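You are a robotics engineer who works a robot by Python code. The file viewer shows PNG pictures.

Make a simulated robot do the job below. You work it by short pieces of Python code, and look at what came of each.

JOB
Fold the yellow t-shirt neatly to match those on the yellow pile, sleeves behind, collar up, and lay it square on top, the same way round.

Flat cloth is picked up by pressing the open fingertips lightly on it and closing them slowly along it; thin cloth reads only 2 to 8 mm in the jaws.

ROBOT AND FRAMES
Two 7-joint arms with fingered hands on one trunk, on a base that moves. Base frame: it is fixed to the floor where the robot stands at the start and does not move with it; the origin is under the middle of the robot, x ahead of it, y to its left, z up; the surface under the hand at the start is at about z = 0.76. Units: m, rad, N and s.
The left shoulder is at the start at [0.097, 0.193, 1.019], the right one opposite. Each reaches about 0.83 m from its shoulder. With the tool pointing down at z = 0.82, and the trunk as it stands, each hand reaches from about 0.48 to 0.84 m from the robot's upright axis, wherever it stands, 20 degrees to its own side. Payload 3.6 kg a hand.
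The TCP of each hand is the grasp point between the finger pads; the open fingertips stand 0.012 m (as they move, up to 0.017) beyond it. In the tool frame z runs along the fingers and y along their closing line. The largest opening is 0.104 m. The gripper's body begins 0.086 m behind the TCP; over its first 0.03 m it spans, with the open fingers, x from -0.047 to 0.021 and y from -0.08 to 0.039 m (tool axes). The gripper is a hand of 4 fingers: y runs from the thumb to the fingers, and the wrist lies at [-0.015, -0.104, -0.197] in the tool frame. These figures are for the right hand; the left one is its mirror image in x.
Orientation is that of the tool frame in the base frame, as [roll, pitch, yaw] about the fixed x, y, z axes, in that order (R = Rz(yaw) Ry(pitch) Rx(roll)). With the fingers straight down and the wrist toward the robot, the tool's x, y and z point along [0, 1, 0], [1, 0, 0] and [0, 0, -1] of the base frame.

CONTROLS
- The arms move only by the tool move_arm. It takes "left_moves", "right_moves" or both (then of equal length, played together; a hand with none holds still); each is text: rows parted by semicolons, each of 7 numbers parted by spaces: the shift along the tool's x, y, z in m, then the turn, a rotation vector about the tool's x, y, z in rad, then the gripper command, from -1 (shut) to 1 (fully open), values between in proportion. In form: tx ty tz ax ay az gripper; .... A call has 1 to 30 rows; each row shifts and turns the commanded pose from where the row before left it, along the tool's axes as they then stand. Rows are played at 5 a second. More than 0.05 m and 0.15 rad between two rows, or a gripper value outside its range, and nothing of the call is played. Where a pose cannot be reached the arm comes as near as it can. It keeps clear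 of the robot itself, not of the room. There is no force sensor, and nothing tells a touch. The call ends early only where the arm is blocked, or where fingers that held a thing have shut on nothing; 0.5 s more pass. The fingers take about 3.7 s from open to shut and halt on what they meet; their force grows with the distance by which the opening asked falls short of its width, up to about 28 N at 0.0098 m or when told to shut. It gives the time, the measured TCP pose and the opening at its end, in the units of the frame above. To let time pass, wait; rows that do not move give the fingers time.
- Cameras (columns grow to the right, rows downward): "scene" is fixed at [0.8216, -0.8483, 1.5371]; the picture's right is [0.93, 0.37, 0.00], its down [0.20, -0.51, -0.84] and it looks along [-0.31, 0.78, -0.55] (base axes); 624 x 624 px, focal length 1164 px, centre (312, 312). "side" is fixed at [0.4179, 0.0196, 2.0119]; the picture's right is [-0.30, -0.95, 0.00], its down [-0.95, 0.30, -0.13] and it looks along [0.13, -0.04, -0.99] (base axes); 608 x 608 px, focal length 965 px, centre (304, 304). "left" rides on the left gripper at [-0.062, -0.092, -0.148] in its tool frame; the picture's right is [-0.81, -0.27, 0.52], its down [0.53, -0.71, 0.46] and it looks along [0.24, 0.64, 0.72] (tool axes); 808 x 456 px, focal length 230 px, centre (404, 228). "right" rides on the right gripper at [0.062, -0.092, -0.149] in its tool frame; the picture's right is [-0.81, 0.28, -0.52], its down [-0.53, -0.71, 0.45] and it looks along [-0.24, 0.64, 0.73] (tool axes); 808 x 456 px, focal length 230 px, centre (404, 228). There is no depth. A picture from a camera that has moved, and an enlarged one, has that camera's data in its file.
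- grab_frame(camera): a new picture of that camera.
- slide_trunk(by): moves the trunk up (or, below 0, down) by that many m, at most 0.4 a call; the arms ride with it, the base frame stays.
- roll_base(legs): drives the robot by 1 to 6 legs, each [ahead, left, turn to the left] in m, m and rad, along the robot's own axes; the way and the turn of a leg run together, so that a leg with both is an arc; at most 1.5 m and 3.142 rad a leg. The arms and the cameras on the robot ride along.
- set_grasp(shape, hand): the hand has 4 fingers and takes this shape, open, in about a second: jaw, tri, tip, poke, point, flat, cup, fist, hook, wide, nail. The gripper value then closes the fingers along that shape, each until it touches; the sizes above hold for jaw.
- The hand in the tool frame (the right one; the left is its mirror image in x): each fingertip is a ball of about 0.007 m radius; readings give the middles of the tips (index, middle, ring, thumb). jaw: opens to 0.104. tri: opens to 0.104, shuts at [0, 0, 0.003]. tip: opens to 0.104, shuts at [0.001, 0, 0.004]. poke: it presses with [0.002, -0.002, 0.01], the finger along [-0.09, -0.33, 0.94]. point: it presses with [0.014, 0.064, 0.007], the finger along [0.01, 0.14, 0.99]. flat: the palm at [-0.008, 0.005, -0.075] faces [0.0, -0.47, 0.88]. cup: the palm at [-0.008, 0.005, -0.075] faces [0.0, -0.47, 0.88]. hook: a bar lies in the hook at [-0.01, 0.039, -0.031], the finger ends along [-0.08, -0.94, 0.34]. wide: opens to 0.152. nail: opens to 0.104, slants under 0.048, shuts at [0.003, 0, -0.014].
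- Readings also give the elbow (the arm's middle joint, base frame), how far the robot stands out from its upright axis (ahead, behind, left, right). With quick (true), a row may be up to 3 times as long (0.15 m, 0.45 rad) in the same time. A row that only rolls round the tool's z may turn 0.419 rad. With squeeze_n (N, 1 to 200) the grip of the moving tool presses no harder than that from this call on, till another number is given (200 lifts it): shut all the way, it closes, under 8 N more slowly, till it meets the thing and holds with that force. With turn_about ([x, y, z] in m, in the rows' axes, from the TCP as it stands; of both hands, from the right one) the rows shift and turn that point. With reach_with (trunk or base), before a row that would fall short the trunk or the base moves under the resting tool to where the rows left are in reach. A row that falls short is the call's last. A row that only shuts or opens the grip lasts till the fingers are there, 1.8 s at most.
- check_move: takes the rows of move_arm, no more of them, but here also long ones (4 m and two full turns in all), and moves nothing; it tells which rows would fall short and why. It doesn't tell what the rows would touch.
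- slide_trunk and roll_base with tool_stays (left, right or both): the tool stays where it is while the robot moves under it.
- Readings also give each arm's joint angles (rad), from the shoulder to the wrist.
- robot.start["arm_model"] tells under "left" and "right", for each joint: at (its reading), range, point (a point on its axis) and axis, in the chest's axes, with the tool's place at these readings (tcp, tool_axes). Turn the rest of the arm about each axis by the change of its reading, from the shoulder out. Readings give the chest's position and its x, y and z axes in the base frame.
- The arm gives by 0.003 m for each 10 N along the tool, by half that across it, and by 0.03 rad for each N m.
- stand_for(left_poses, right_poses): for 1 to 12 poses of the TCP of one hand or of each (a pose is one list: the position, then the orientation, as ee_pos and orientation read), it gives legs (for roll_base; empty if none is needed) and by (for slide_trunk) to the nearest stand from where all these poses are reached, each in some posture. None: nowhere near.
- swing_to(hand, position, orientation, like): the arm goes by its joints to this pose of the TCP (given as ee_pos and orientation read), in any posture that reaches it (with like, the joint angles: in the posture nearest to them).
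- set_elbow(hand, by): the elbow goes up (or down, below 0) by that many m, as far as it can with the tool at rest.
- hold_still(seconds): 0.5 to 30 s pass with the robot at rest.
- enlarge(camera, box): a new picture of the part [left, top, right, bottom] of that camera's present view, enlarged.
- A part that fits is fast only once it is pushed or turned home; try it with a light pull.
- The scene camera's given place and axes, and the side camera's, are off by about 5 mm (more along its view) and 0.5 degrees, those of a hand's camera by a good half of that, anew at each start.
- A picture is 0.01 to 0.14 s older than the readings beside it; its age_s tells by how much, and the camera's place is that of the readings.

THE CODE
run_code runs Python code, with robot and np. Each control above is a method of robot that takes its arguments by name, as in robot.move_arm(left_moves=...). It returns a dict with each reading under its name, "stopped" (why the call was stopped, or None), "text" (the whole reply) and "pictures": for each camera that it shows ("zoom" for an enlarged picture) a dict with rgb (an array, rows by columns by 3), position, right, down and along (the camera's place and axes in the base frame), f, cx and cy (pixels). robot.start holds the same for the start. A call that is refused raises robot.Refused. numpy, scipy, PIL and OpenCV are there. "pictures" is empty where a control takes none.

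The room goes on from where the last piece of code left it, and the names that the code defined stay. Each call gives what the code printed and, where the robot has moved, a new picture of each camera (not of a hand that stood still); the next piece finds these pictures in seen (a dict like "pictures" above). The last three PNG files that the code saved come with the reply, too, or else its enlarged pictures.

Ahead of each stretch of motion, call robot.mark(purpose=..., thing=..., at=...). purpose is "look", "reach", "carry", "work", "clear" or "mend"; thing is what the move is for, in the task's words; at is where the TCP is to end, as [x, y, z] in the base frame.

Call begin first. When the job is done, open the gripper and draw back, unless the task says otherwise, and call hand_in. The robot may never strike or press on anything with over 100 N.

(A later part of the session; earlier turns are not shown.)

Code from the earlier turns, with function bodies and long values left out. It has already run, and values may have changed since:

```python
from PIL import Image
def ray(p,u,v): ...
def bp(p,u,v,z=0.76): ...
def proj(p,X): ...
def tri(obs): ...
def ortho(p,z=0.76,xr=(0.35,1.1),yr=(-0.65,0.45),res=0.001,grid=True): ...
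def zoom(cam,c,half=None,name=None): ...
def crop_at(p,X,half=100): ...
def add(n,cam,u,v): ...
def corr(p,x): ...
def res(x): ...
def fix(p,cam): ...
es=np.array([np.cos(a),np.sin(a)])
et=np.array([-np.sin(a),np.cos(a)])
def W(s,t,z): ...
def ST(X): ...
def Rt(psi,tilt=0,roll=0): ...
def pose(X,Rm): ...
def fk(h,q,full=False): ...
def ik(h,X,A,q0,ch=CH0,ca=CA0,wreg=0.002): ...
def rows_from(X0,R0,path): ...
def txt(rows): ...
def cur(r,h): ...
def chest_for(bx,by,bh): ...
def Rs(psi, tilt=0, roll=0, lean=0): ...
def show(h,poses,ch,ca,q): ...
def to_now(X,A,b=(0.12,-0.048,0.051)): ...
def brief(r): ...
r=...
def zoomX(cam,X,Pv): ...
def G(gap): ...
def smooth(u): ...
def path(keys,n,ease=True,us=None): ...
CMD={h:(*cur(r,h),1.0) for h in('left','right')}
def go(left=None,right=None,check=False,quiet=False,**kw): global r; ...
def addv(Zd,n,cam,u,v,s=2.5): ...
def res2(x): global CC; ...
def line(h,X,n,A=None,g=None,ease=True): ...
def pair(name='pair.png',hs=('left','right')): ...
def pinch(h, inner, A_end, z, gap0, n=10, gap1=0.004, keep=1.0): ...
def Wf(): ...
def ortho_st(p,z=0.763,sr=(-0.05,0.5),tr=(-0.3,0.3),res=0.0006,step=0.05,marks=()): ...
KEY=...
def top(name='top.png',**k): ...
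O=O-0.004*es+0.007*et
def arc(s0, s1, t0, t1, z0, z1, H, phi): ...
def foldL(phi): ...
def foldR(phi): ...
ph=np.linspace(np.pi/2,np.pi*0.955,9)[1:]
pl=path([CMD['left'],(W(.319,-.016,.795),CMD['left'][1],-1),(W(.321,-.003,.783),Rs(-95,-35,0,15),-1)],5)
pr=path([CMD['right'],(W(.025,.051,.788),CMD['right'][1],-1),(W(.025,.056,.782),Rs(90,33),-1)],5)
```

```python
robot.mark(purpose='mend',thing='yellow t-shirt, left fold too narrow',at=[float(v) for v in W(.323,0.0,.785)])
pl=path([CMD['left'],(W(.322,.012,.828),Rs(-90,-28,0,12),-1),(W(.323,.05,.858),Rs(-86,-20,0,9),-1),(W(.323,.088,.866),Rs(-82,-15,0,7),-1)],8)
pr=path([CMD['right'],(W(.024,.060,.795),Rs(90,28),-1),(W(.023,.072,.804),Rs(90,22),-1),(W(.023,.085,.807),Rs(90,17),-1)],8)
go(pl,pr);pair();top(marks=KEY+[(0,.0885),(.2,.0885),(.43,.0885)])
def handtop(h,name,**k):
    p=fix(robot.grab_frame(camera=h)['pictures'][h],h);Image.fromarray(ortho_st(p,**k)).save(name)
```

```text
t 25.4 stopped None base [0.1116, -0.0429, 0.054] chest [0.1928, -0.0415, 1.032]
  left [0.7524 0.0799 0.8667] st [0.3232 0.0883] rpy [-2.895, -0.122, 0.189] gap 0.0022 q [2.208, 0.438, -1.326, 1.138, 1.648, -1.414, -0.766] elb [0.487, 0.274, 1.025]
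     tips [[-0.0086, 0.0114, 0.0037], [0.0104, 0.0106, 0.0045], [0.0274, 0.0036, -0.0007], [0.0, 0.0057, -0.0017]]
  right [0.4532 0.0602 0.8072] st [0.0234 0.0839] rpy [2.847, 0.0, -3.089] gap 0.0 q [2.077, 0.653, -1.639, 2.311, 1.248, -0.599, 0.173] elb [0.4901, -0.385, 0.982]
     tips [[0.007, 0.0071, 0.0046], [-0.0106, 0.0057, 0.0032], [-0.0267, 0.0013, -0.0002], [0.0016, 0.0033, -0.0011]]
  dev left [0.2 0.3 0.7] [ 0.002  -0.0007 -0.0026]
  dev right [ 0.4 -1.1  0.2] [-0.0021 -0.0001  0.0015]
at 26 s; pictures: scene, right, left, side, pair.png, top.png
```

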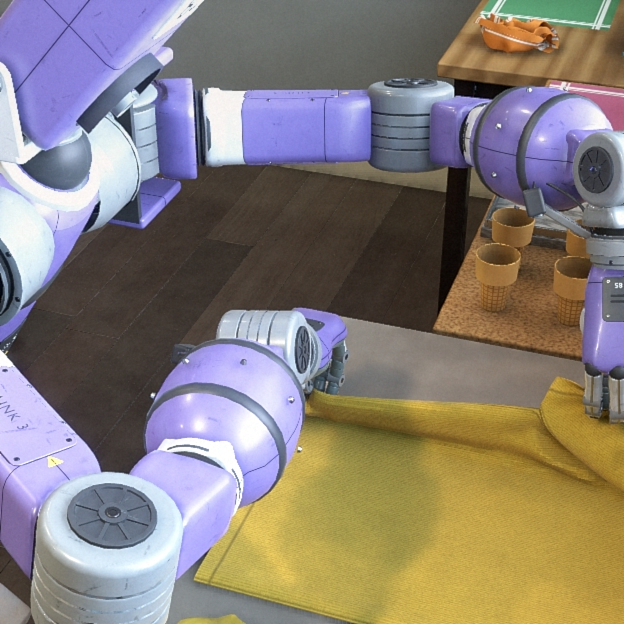

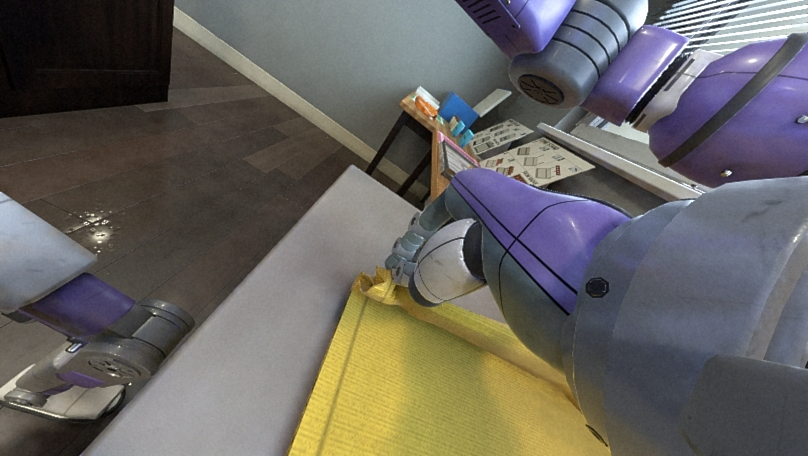

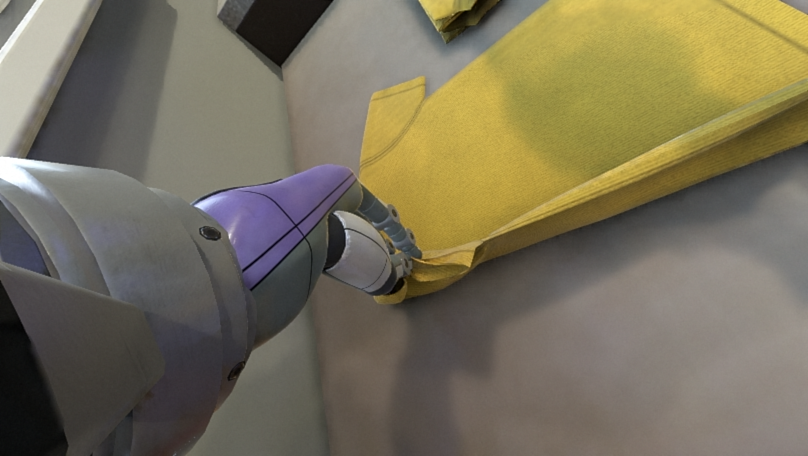

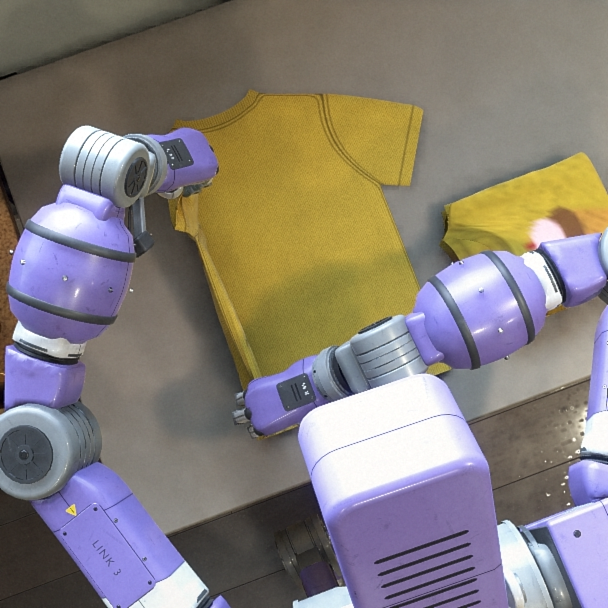

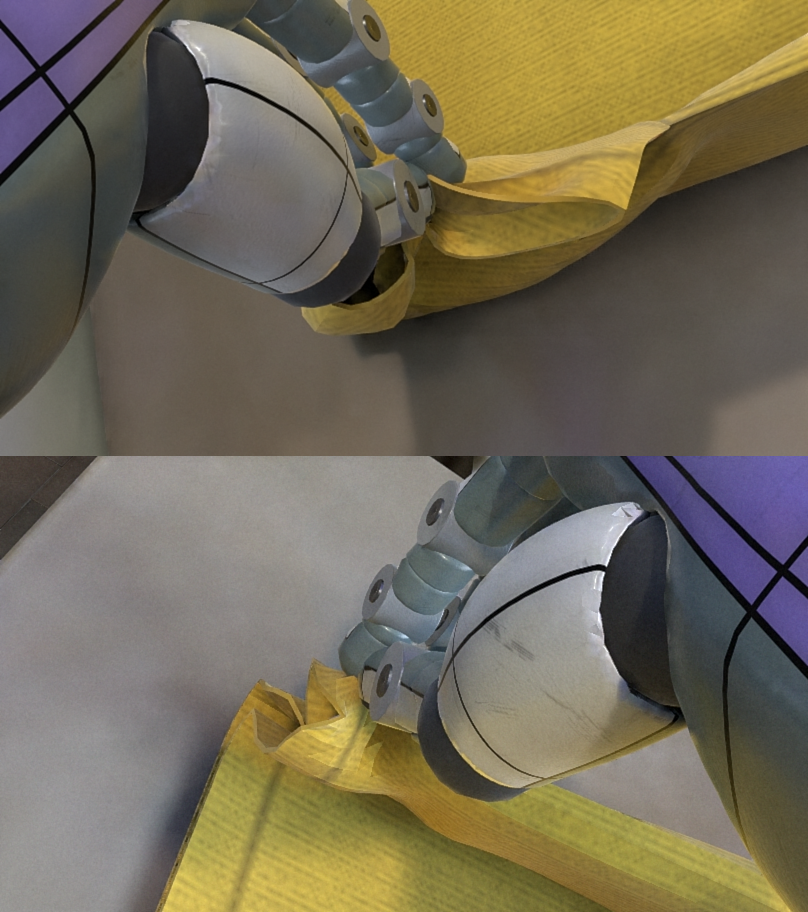

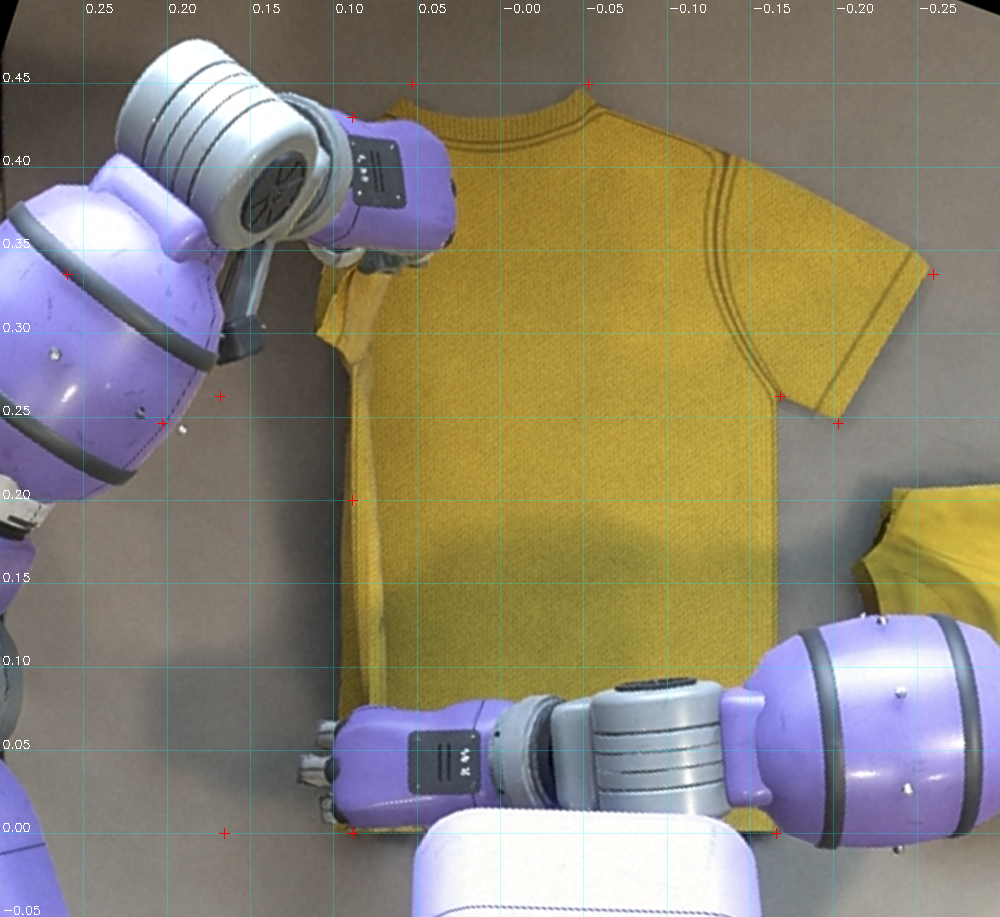

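```python
robot.mark(purpose='work',thing='yellow t-shirt, fold left side and sleeve in',at=[float(v) for v in W(.323,0.0,.786)])
pl=path([CMD['left'],(W(.323,.056,.848),Rs(-87,-24,0,10),-1),(W(.323,.025,.819),Rs(-91,-32,0,13),-1),(W(.323,0.0,.787),Rs(-95,-40,0,15),-1)],8)
pr=path([CMD['right'],(W(.023,.074,.801),Rs(90,23),-1),(W(.023,.063,.793),Rs(90,29),-1),(W(.023,.054,.784),Rs(90,34),-1)],8)
FL=[(s,.0885) for s in (0,.1,.2,.3,.4)]
go(pl,pr);pair();top(marks=KEY+FL);handtop('left','topL.png',z=0.767,sr=(0,0.5),tr=(-0.2,0.2),marks=FL)
```

```text
t 27.9 stopped None base [0.1116, -0.0429, 0.054] chest [0.193, -0.0413, 1.0308]
  left [ 0.7567 -0.0082  0.788 ] st [0.323  0.0001] rpy [-2.424, -0.266, -0.044] gap 0.0022 q [2.206, 0.037, -1.618, 1.0, 1.335, -1.412, -0.67] elb [0.512, 0.151, 1.014]
     tips [[-0.0086, 0.0109, 0.0048], [0.0104, 0.0106, 0.0045], [0.0274, 0.0036, -0.0007], [0.0, 0.0057, -0.0017]]
  right [0.4548 0.0298 0.7841] st [0.0234 0.0535] rpy [2.553, -0.003, -3.087] gap 0.0 q [1.932, 0.888, -1.759, 2.3, 1.712, -0.19, -0.574] elb [0.44, -0.445, 0.952]
     tips [[0.007, 0.0071, 0.0046], [-0.012, 0.0057, 0.0037], [-0.0267, 0.0013, -0.0002], [0.0016, 0.0033, -0.0011]]
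  dev left [-0.   0.1  1. ] [-0.004  -0.0051 -0.0058]
  dev right [ 0.5 -0.5  0.1] [-0.005   0.0027  0.0035]
at 29 s; pictures: scene, right, left, side, pair.png, top.png, topL.png
```

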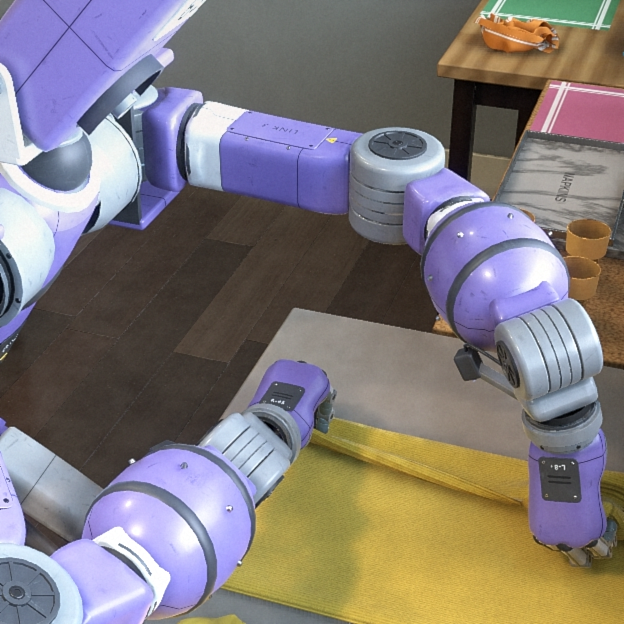

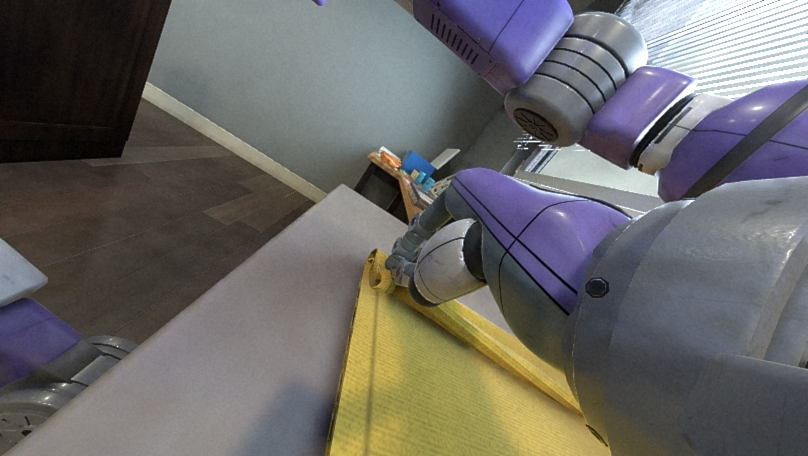

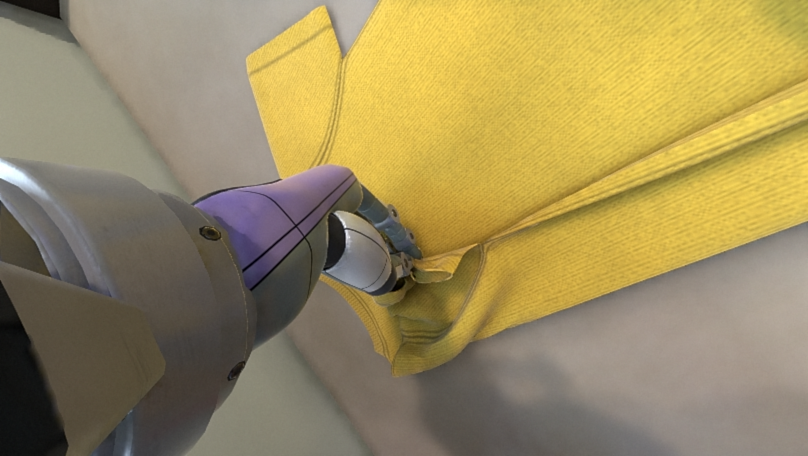

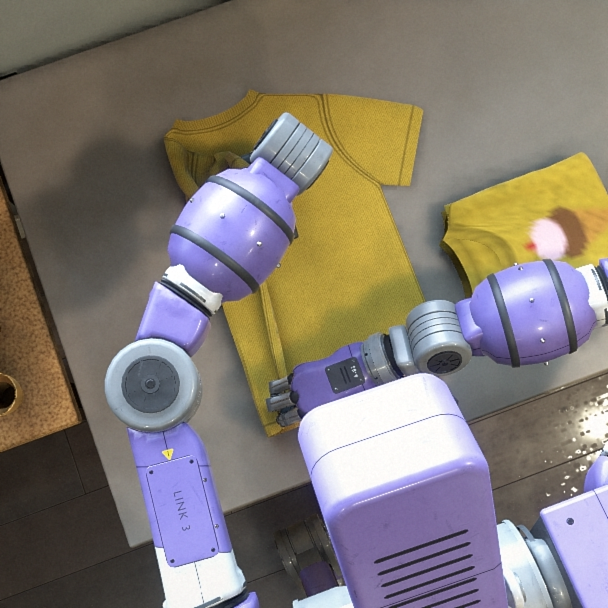

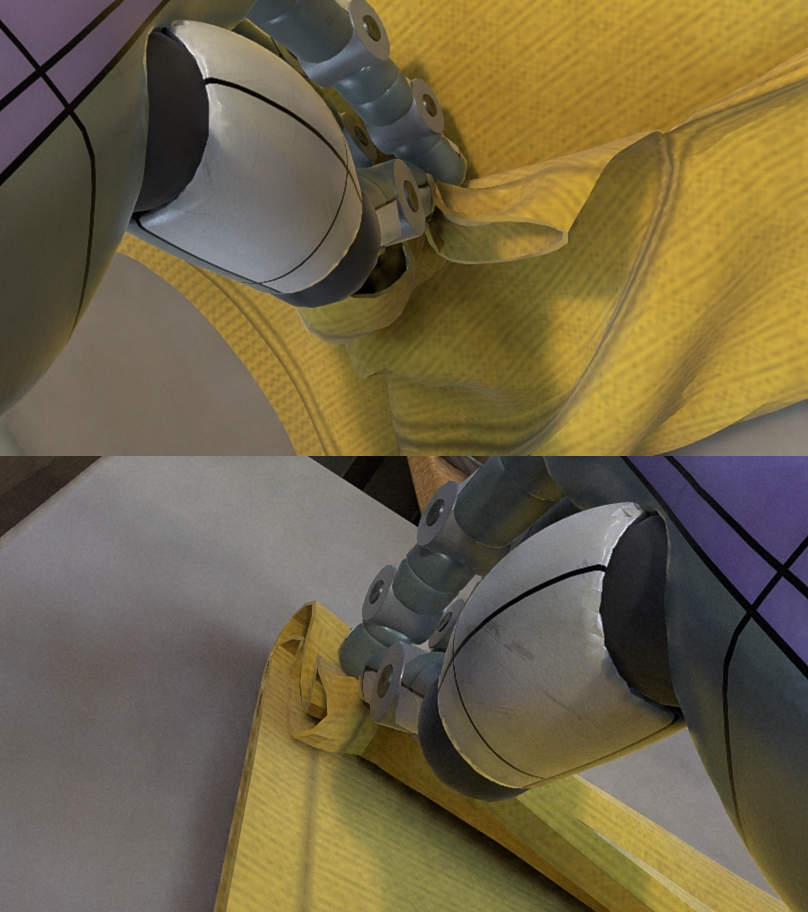

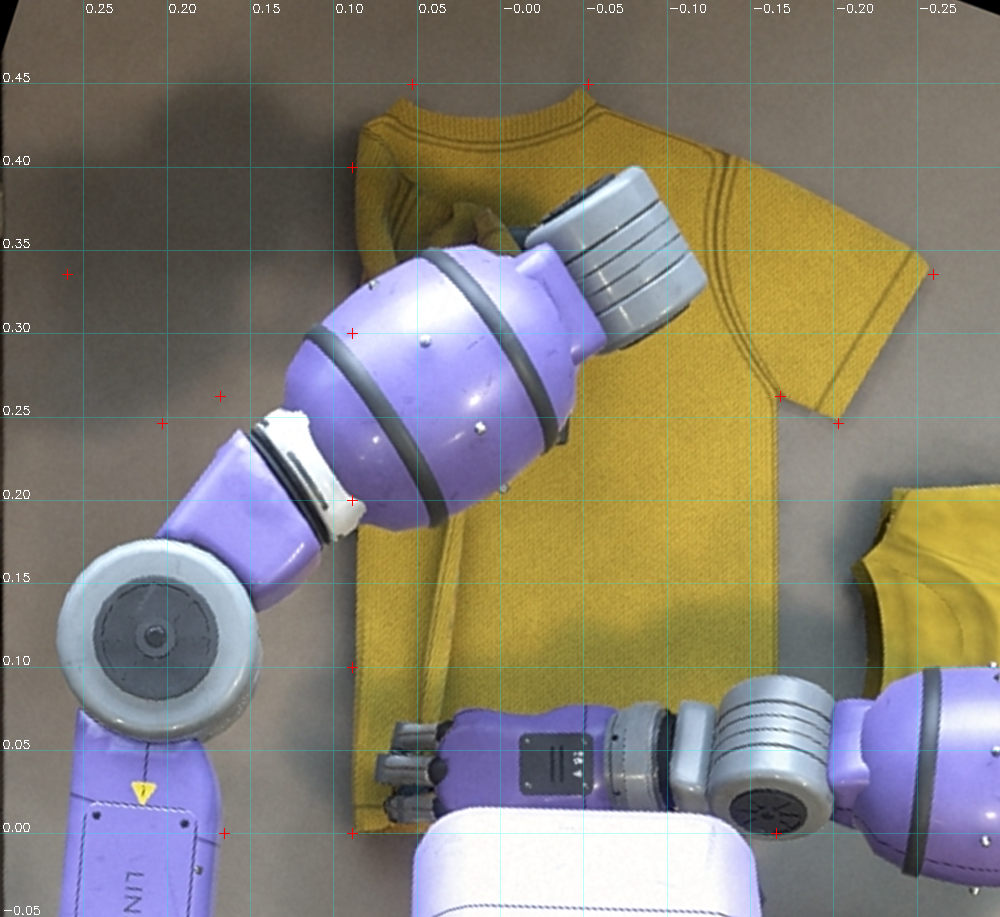

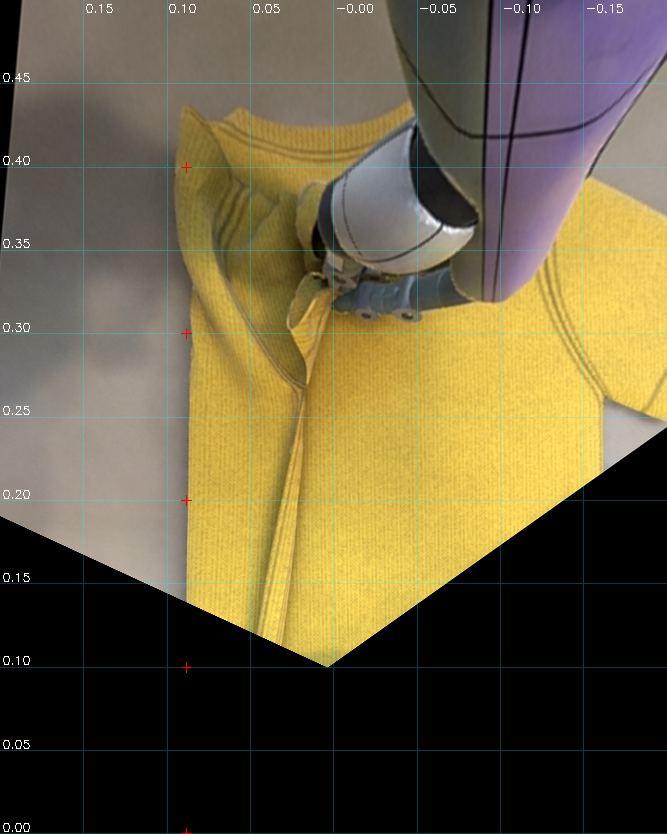

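```python
go(line('left',W(.318,-.016,.788),3),line('right',W(.023,.052,.784),3));top(marks=KEY+FL);handtop('left','topL.png',z=0.767,sr=(0.1,0.5),tr=(-0.2,0.2),marks=FL)
z=robot.enlarge(camera='left',box=[300,230,580,400])
```

```text
t 31.6 stopped None base [0.1116, -0.0429, 0.054] chest [0.193, -0.0415, 1.0308]
  left [ 0.7524 -0.0244  0.7881] st [ 0.3179 -0.0159] rpy [-2.424, -0.266, -0.043] gap 0.0022 q [2.203, -0.002, -1.613, 0.979, 1.33, -1.419, -0.653] elb [0.512, 0.139, 1.014]
     tips [[-0.0086, 0.0109, 0.0048], [0.0104, 0.0106, 0.0045], [0.0274, 0.0036, -0.0007], [0.0, 0.0057, -0.0017]]
  right [0.4545 0.0275 0.7842] st [0.023  0.0512] rpy [2.555, -0.003, -3.087] gap 0.0 q [1.923, 0.897, -1.751, 2.304, 1.728, -0.199, -0.595] elb [0.438, -0.447, 0.951]
     tips [[0.007, 0.0071, 0.0046], [-0.012, 0.0057, 0.0037], [-0.0267, 0.0013, -0.0002], [0.0016, 0.0033, -0.0011]]
  dev left [-0.1  0.1  0.1] [-0.004  -0.0051 -0.0048]
  dev right [ 0.1 -0.8  0.2] [-0.007   0.0026  0.0035]
at 33 s; pictures: scene, left, side, top.png, topL.png
```

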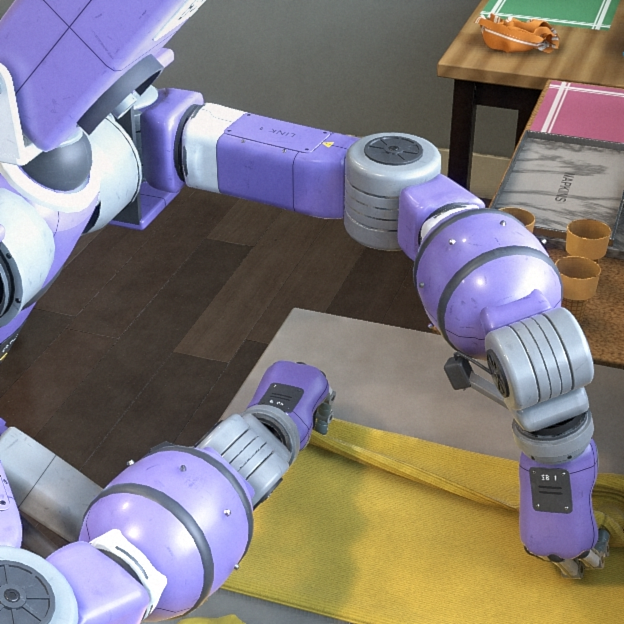

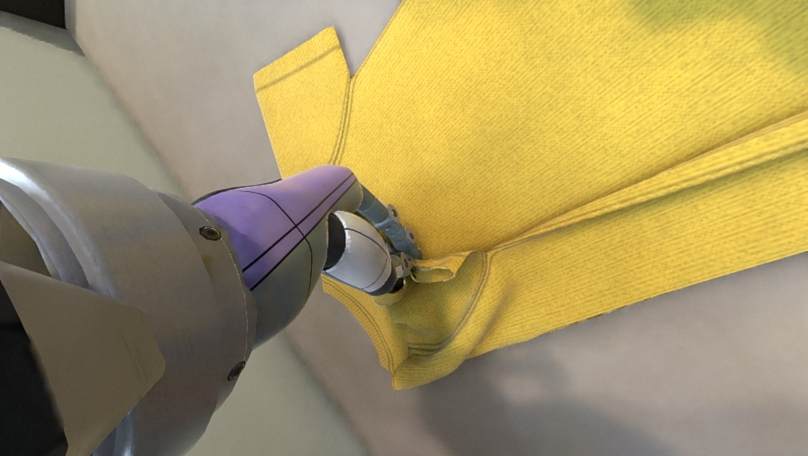

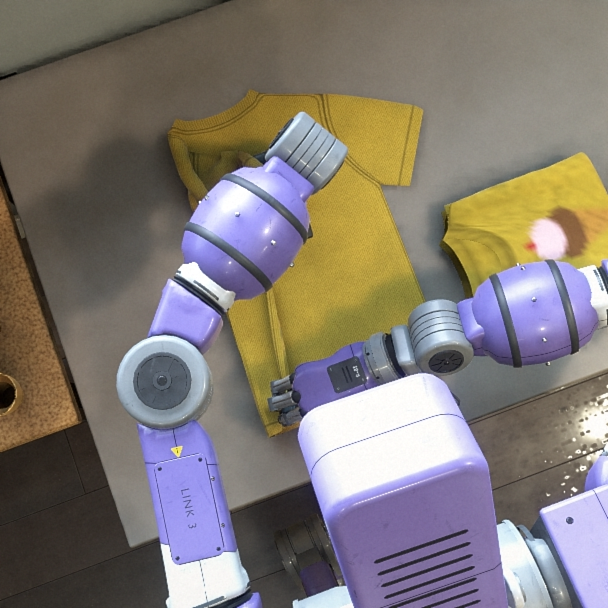

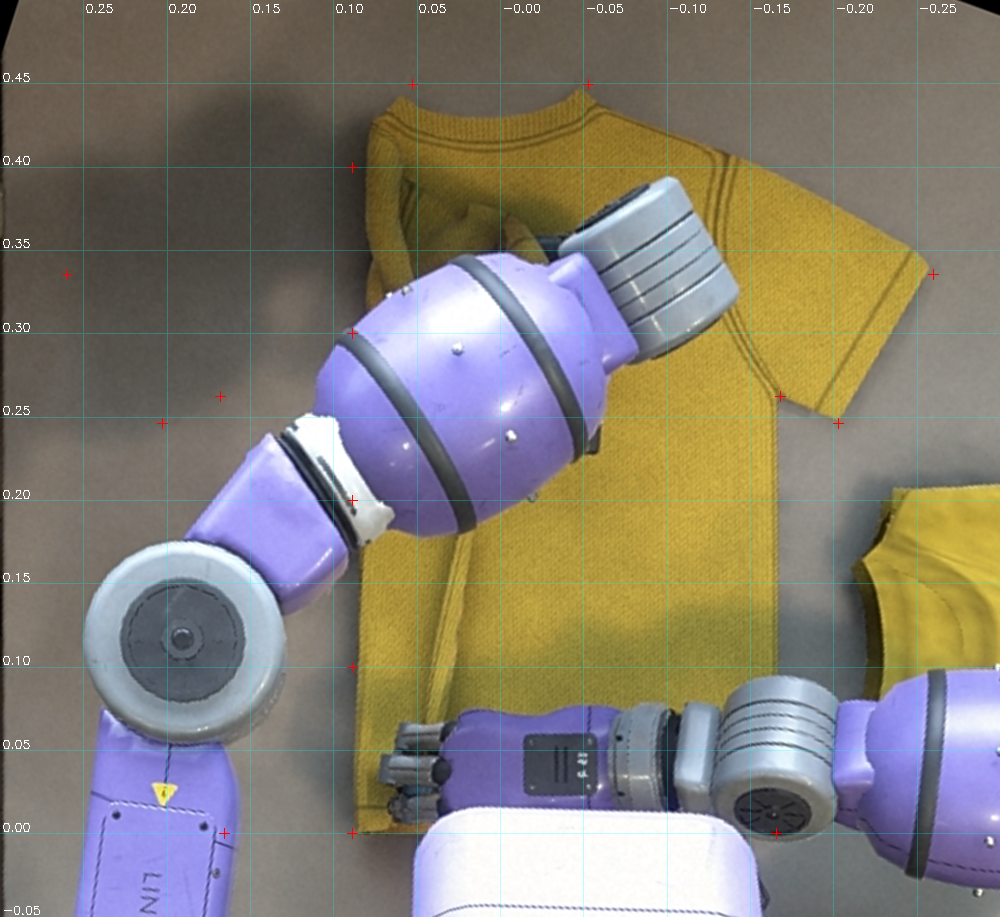

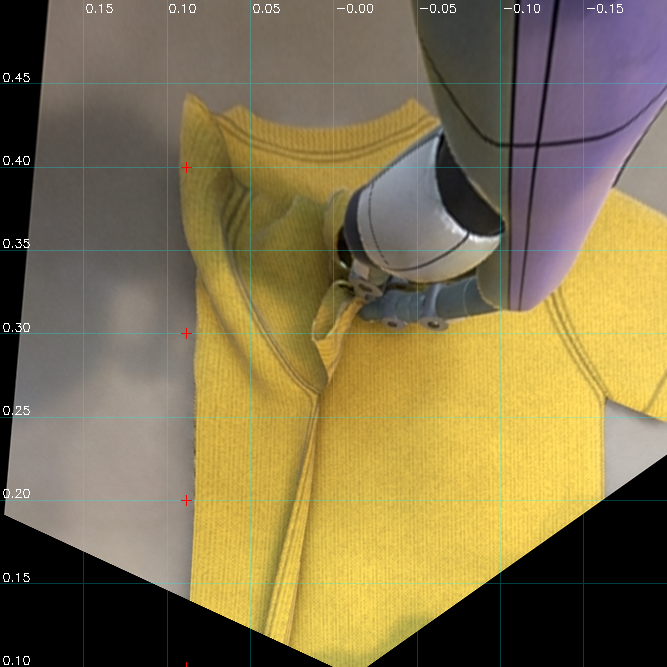

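```python
robot.mark(purpose='clear',thing='yellow t-shirt, let go of left flap',at=[float(v) for v in W(.318,-.028,.794)])
pl=path([CMD['left'],(W(.318,-.028,.793),Rs(-95,-34,0,13),G(0.028))],5,ease=False)
pr=path([CMD['right'],(W(.023,.040,.788),Rs(90,28),G(0.028))],5,ease=False)
go(pl,pr);pair();top(marks=KEY+FL)
```

```text
t 34.2 stopped None base [0.1116, -0.0429, 0.054] chest [0.1928, -0.0412, 1.0318]
  left [ 0.7537 -0.0362  0.7932] st [ 0.3186 -0.0277] rpy [-2.53, -0.229, -0.037] gap 0.0288 q [2.189, 0.005, -1.55, 0.942, 1.388, -1.396, -0.717] elb [0.511, 0.141, 1.013]
     tips [[-0.0057, 0.0207, 0.0037], [0.011, 0.0217, 0.0039], [0.0271, 0.0226, -0.0001], [0.0005, -0.022, 0.0019]]
  right [0.4556 0.0155 0.7878] st [0.0235 0.0392] rpy [2.653, -0.003, -3.087] gap 0.0262 q [2.065, 0.899, -1.833, 2.335, 1.566, -0.248, -0.354] elb [0.444, -0.448, 0.98]
     tips [[0.0061, 0.0205, 0.0043], [-0.0106, 0.0206, 0.0038], [-0.0278, 0.0212, 0.0], [-0.0008, -0.0211, 0.0027]]
  dev left [0.6 0.3 0.2] [-0.002  -0.0029  0.001 ]
  dev right [ 0.5 -0.8 -0.2] [-0.0003  0.003   0.0035]
at 34 s; pictures: scene, right, left, side, pair.png, top.png
```

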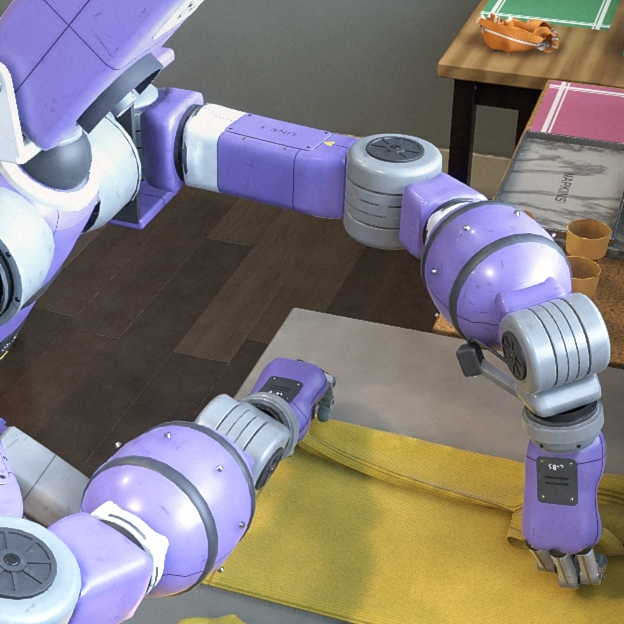

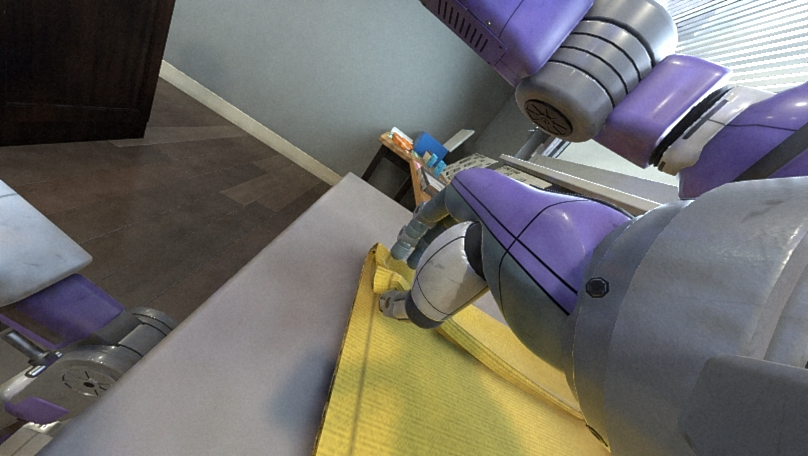

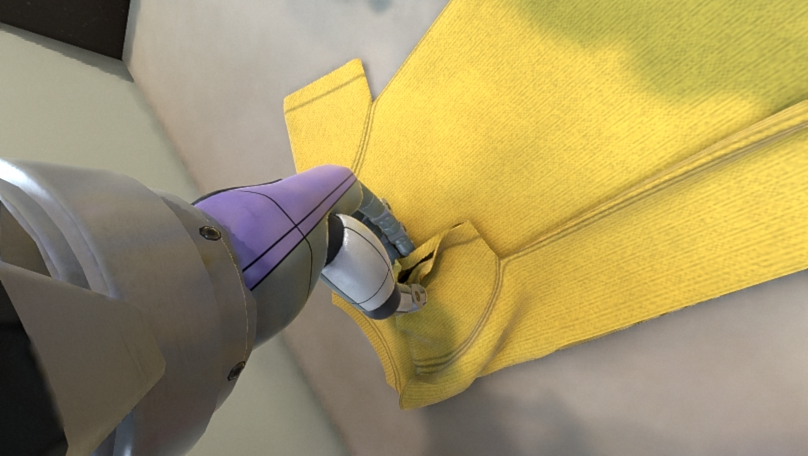

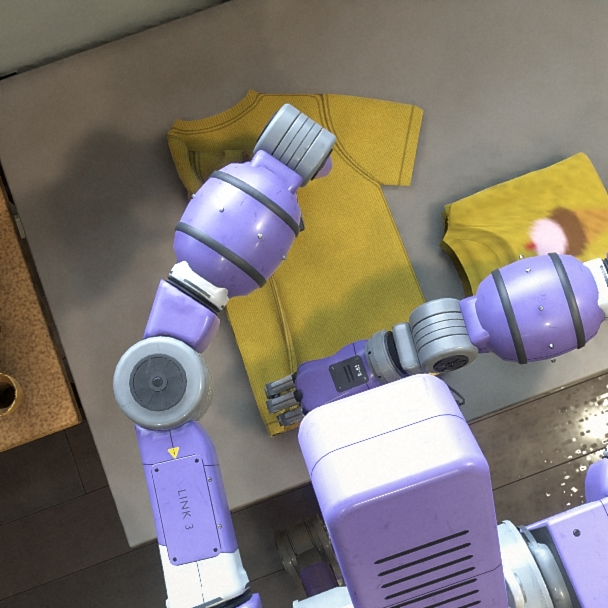

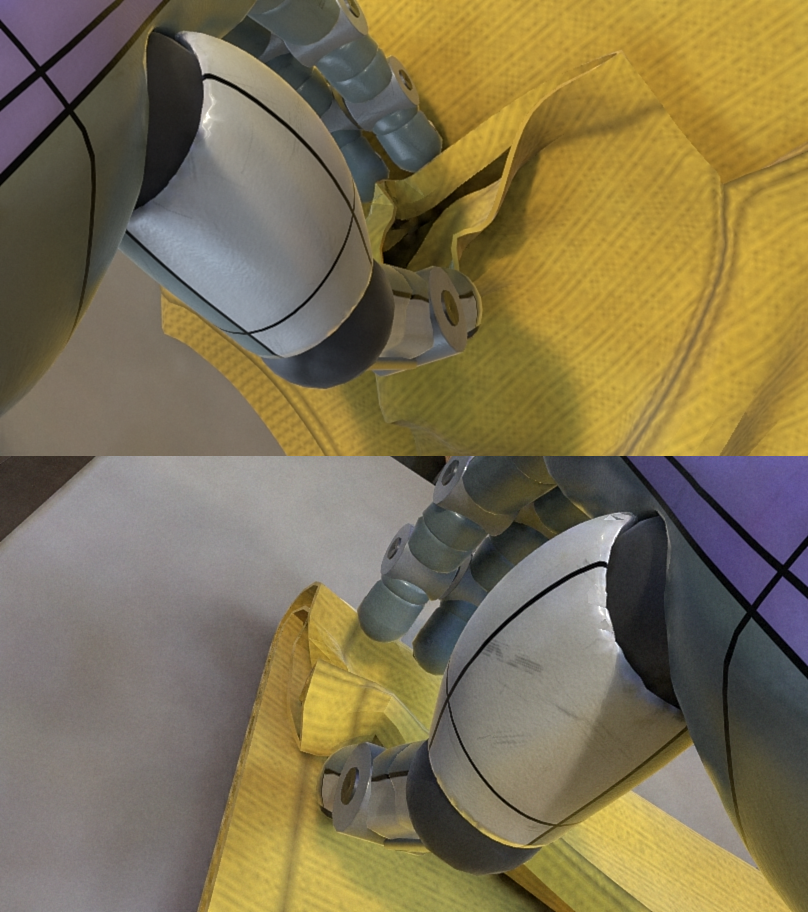

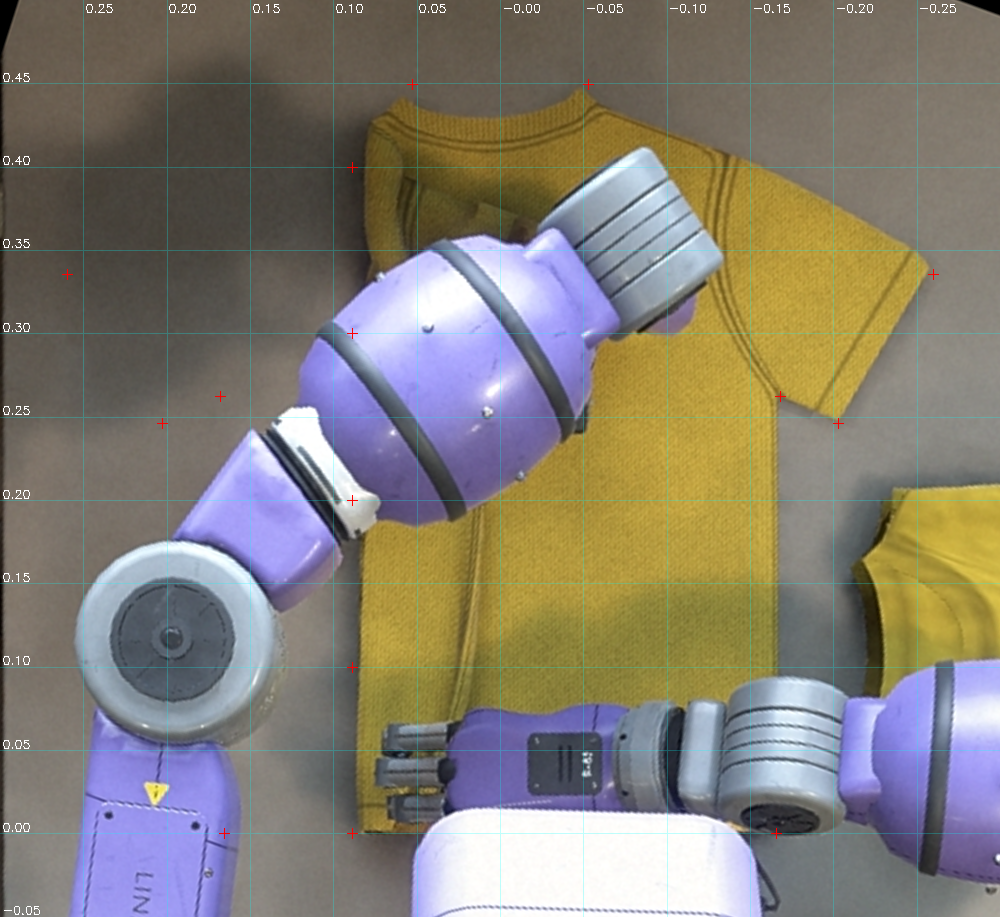

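```python
g=G(0.032)
pl=path([CMD['left'],(W(.318,-.055,.791),Rs(-95,-18,0,12),g),(W(.316,-.095,.790),Rs(-92,-5,0,12),g),(W(.30,-.115,.84),Rs(-88,0,0,12),g)],9)
pr=path([CMD['right'],(W(.023,.015,.787),Rs(90,14),g),(W(.025,-.03,.787),Rs(88,4),g),(W(.05,-.10,.85),Rs(80,0),g)],9)
robot.mark(purpose='clear',thing='yellow t-shirt, brush left flap flat and lift off',at=[float(v) for v in pl[-1][0]])
go(pl,pr);top(marks=KEY+FL);handtop('left','topL.png',z=0.767,sr=(-0.05,0.5),tr=(-0.2,0.2),marks=FL);handtop('right','topR.png',z=0.767,sr=(-0.05,0.5),tr=(-0.2,0.2),marks=FL)
```

```text
t 36.4 stopped None base [0.1116, -0.0429, 0.054] chest [0.1931, -0.0414, 1.0311]
  left [ 0.7398 -0.1245  0.8406] st [ 0.3002 -0.1152] rpy [3.138, -0.209, 0.088] gap 0.031 q [2.101, 0.148, -1.307, 1.154, 1.573, -1.101, -0.668] elb [0.509, 0.187, 0.991]
     tips [[-0.0068, 0.0228, 0.004], [0.0109, 0.0225, 0.0039], [0.0274, 0.0223, 0.0001], [0.0, -0.0241, 0.0034]]
  right [ 0.4901 -0.1228  0.8508] st [ 0.0509 -0.1007] rpy [3.14, -0.002, 3.021] gap 0.031 q [2.498, 1.145, -1.768, 2.391, 1.824, -0.892, -0.213] elb [0.384, -0.497, 1.057]
     tips [[0.0062, 0.0231, 0.0036], [-0.0117, 0.0232, 0.0042], [-0.0282, 0.0245, 0.0], [0.0, -0.0236, 0.003]]
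  dev left [ 0.2 -0.2  0.6] [0.0037 0.0006 0.002 ]
  dev right [ 0.9 -0.7  0.8] [0.0018 0.0018 0.0028]
at 36 s; pictures: scene, right, left, side, top.png, topL.png, topR.png
```

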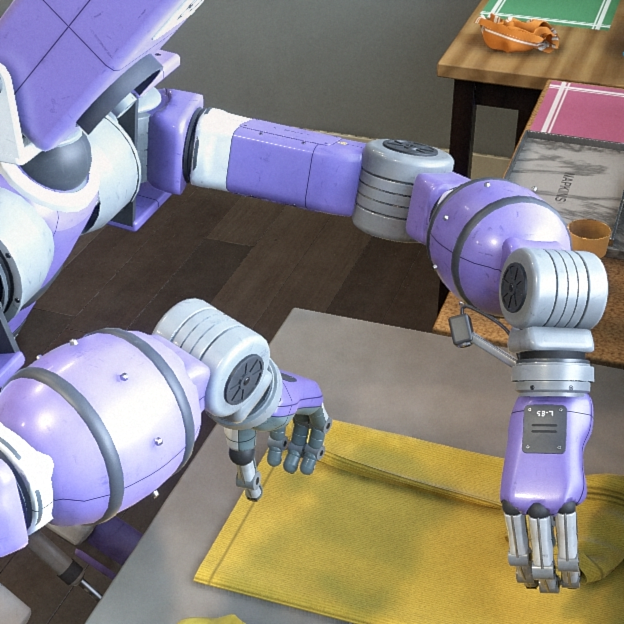

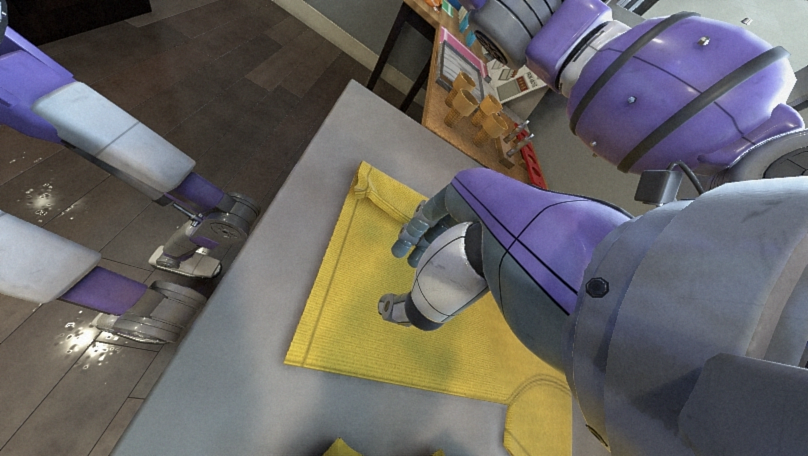

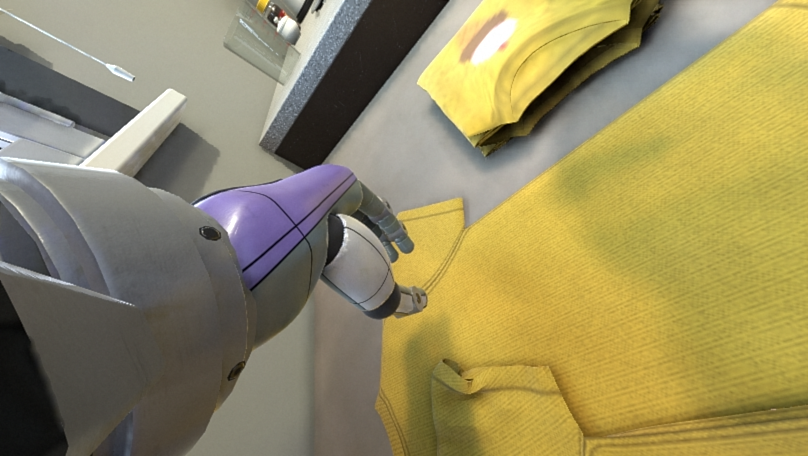

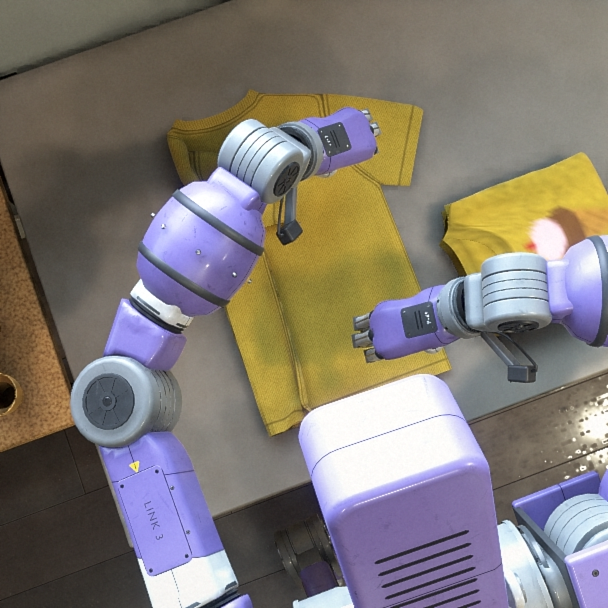

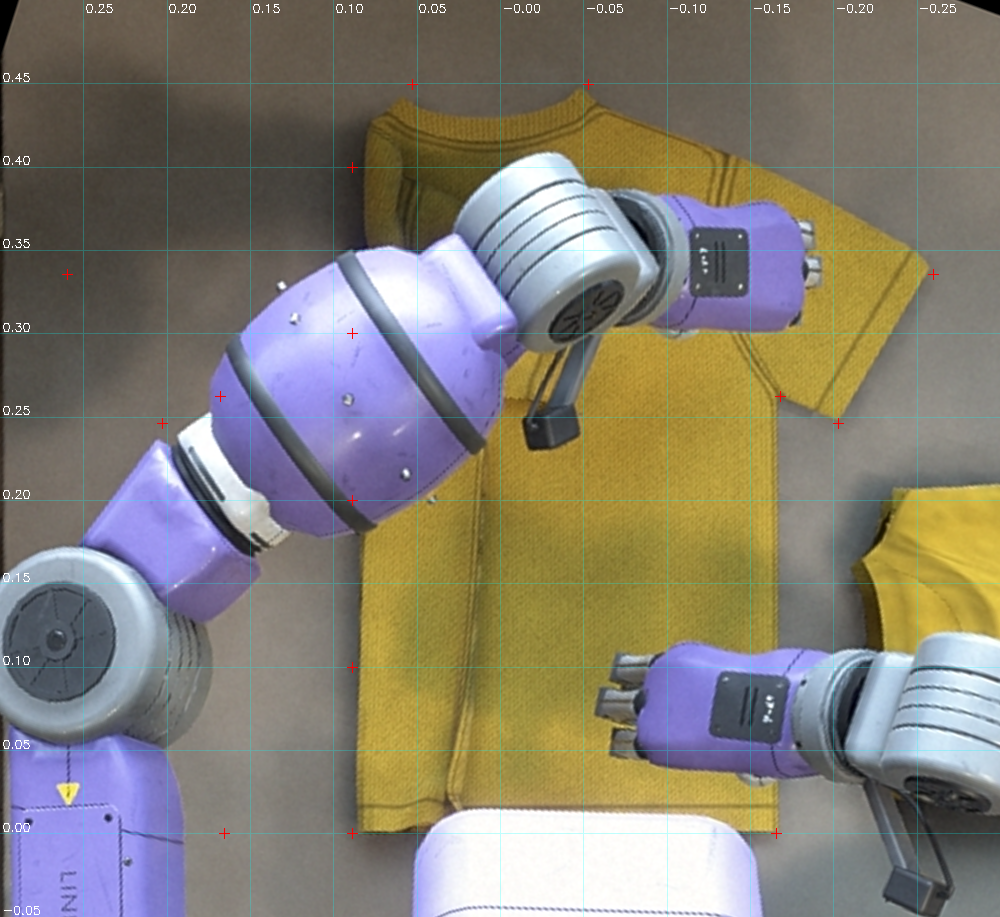

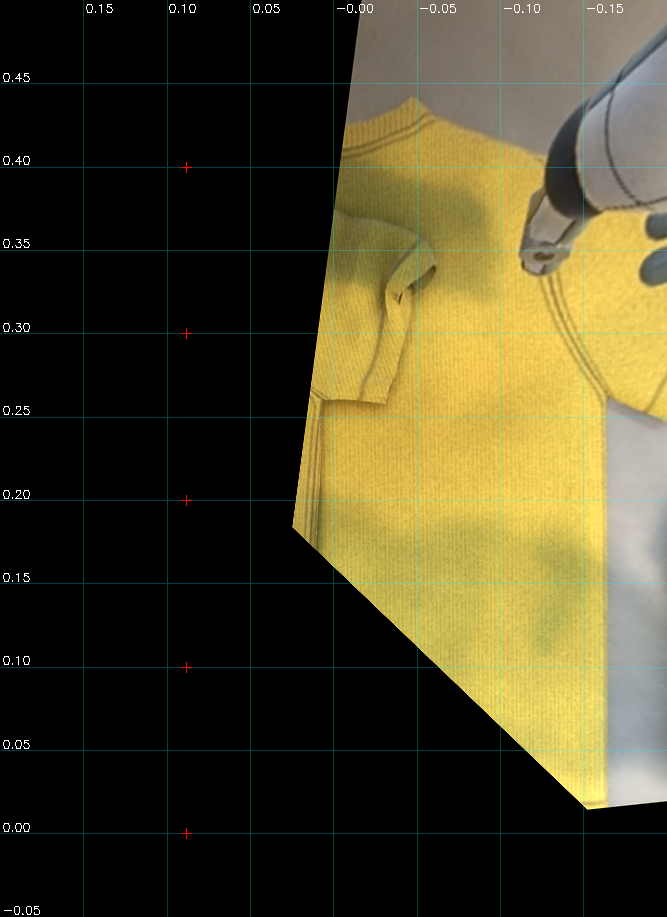

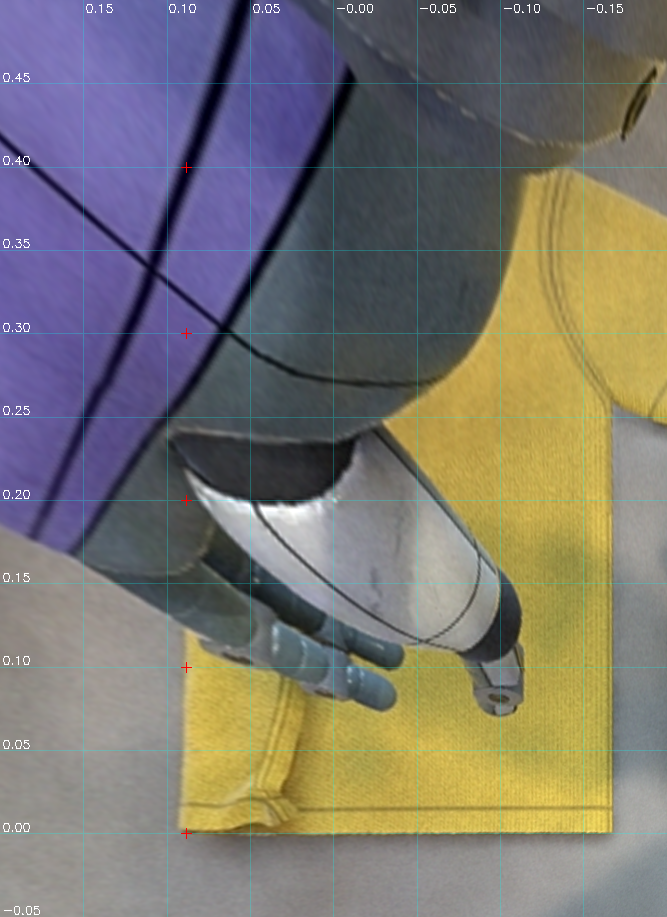

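```python
a=robot.enlarge(camera='right',box=[310,145,450,225])
b=robot.enlarge(camera='left',box=[400,330,620,455])
c=robot.enlarge(camera='scene',box=[464,440,624,600])
```

```text
at 36 s; pictures: 148_zoom.png, 149_zoom.png, 150_zoom.png
```

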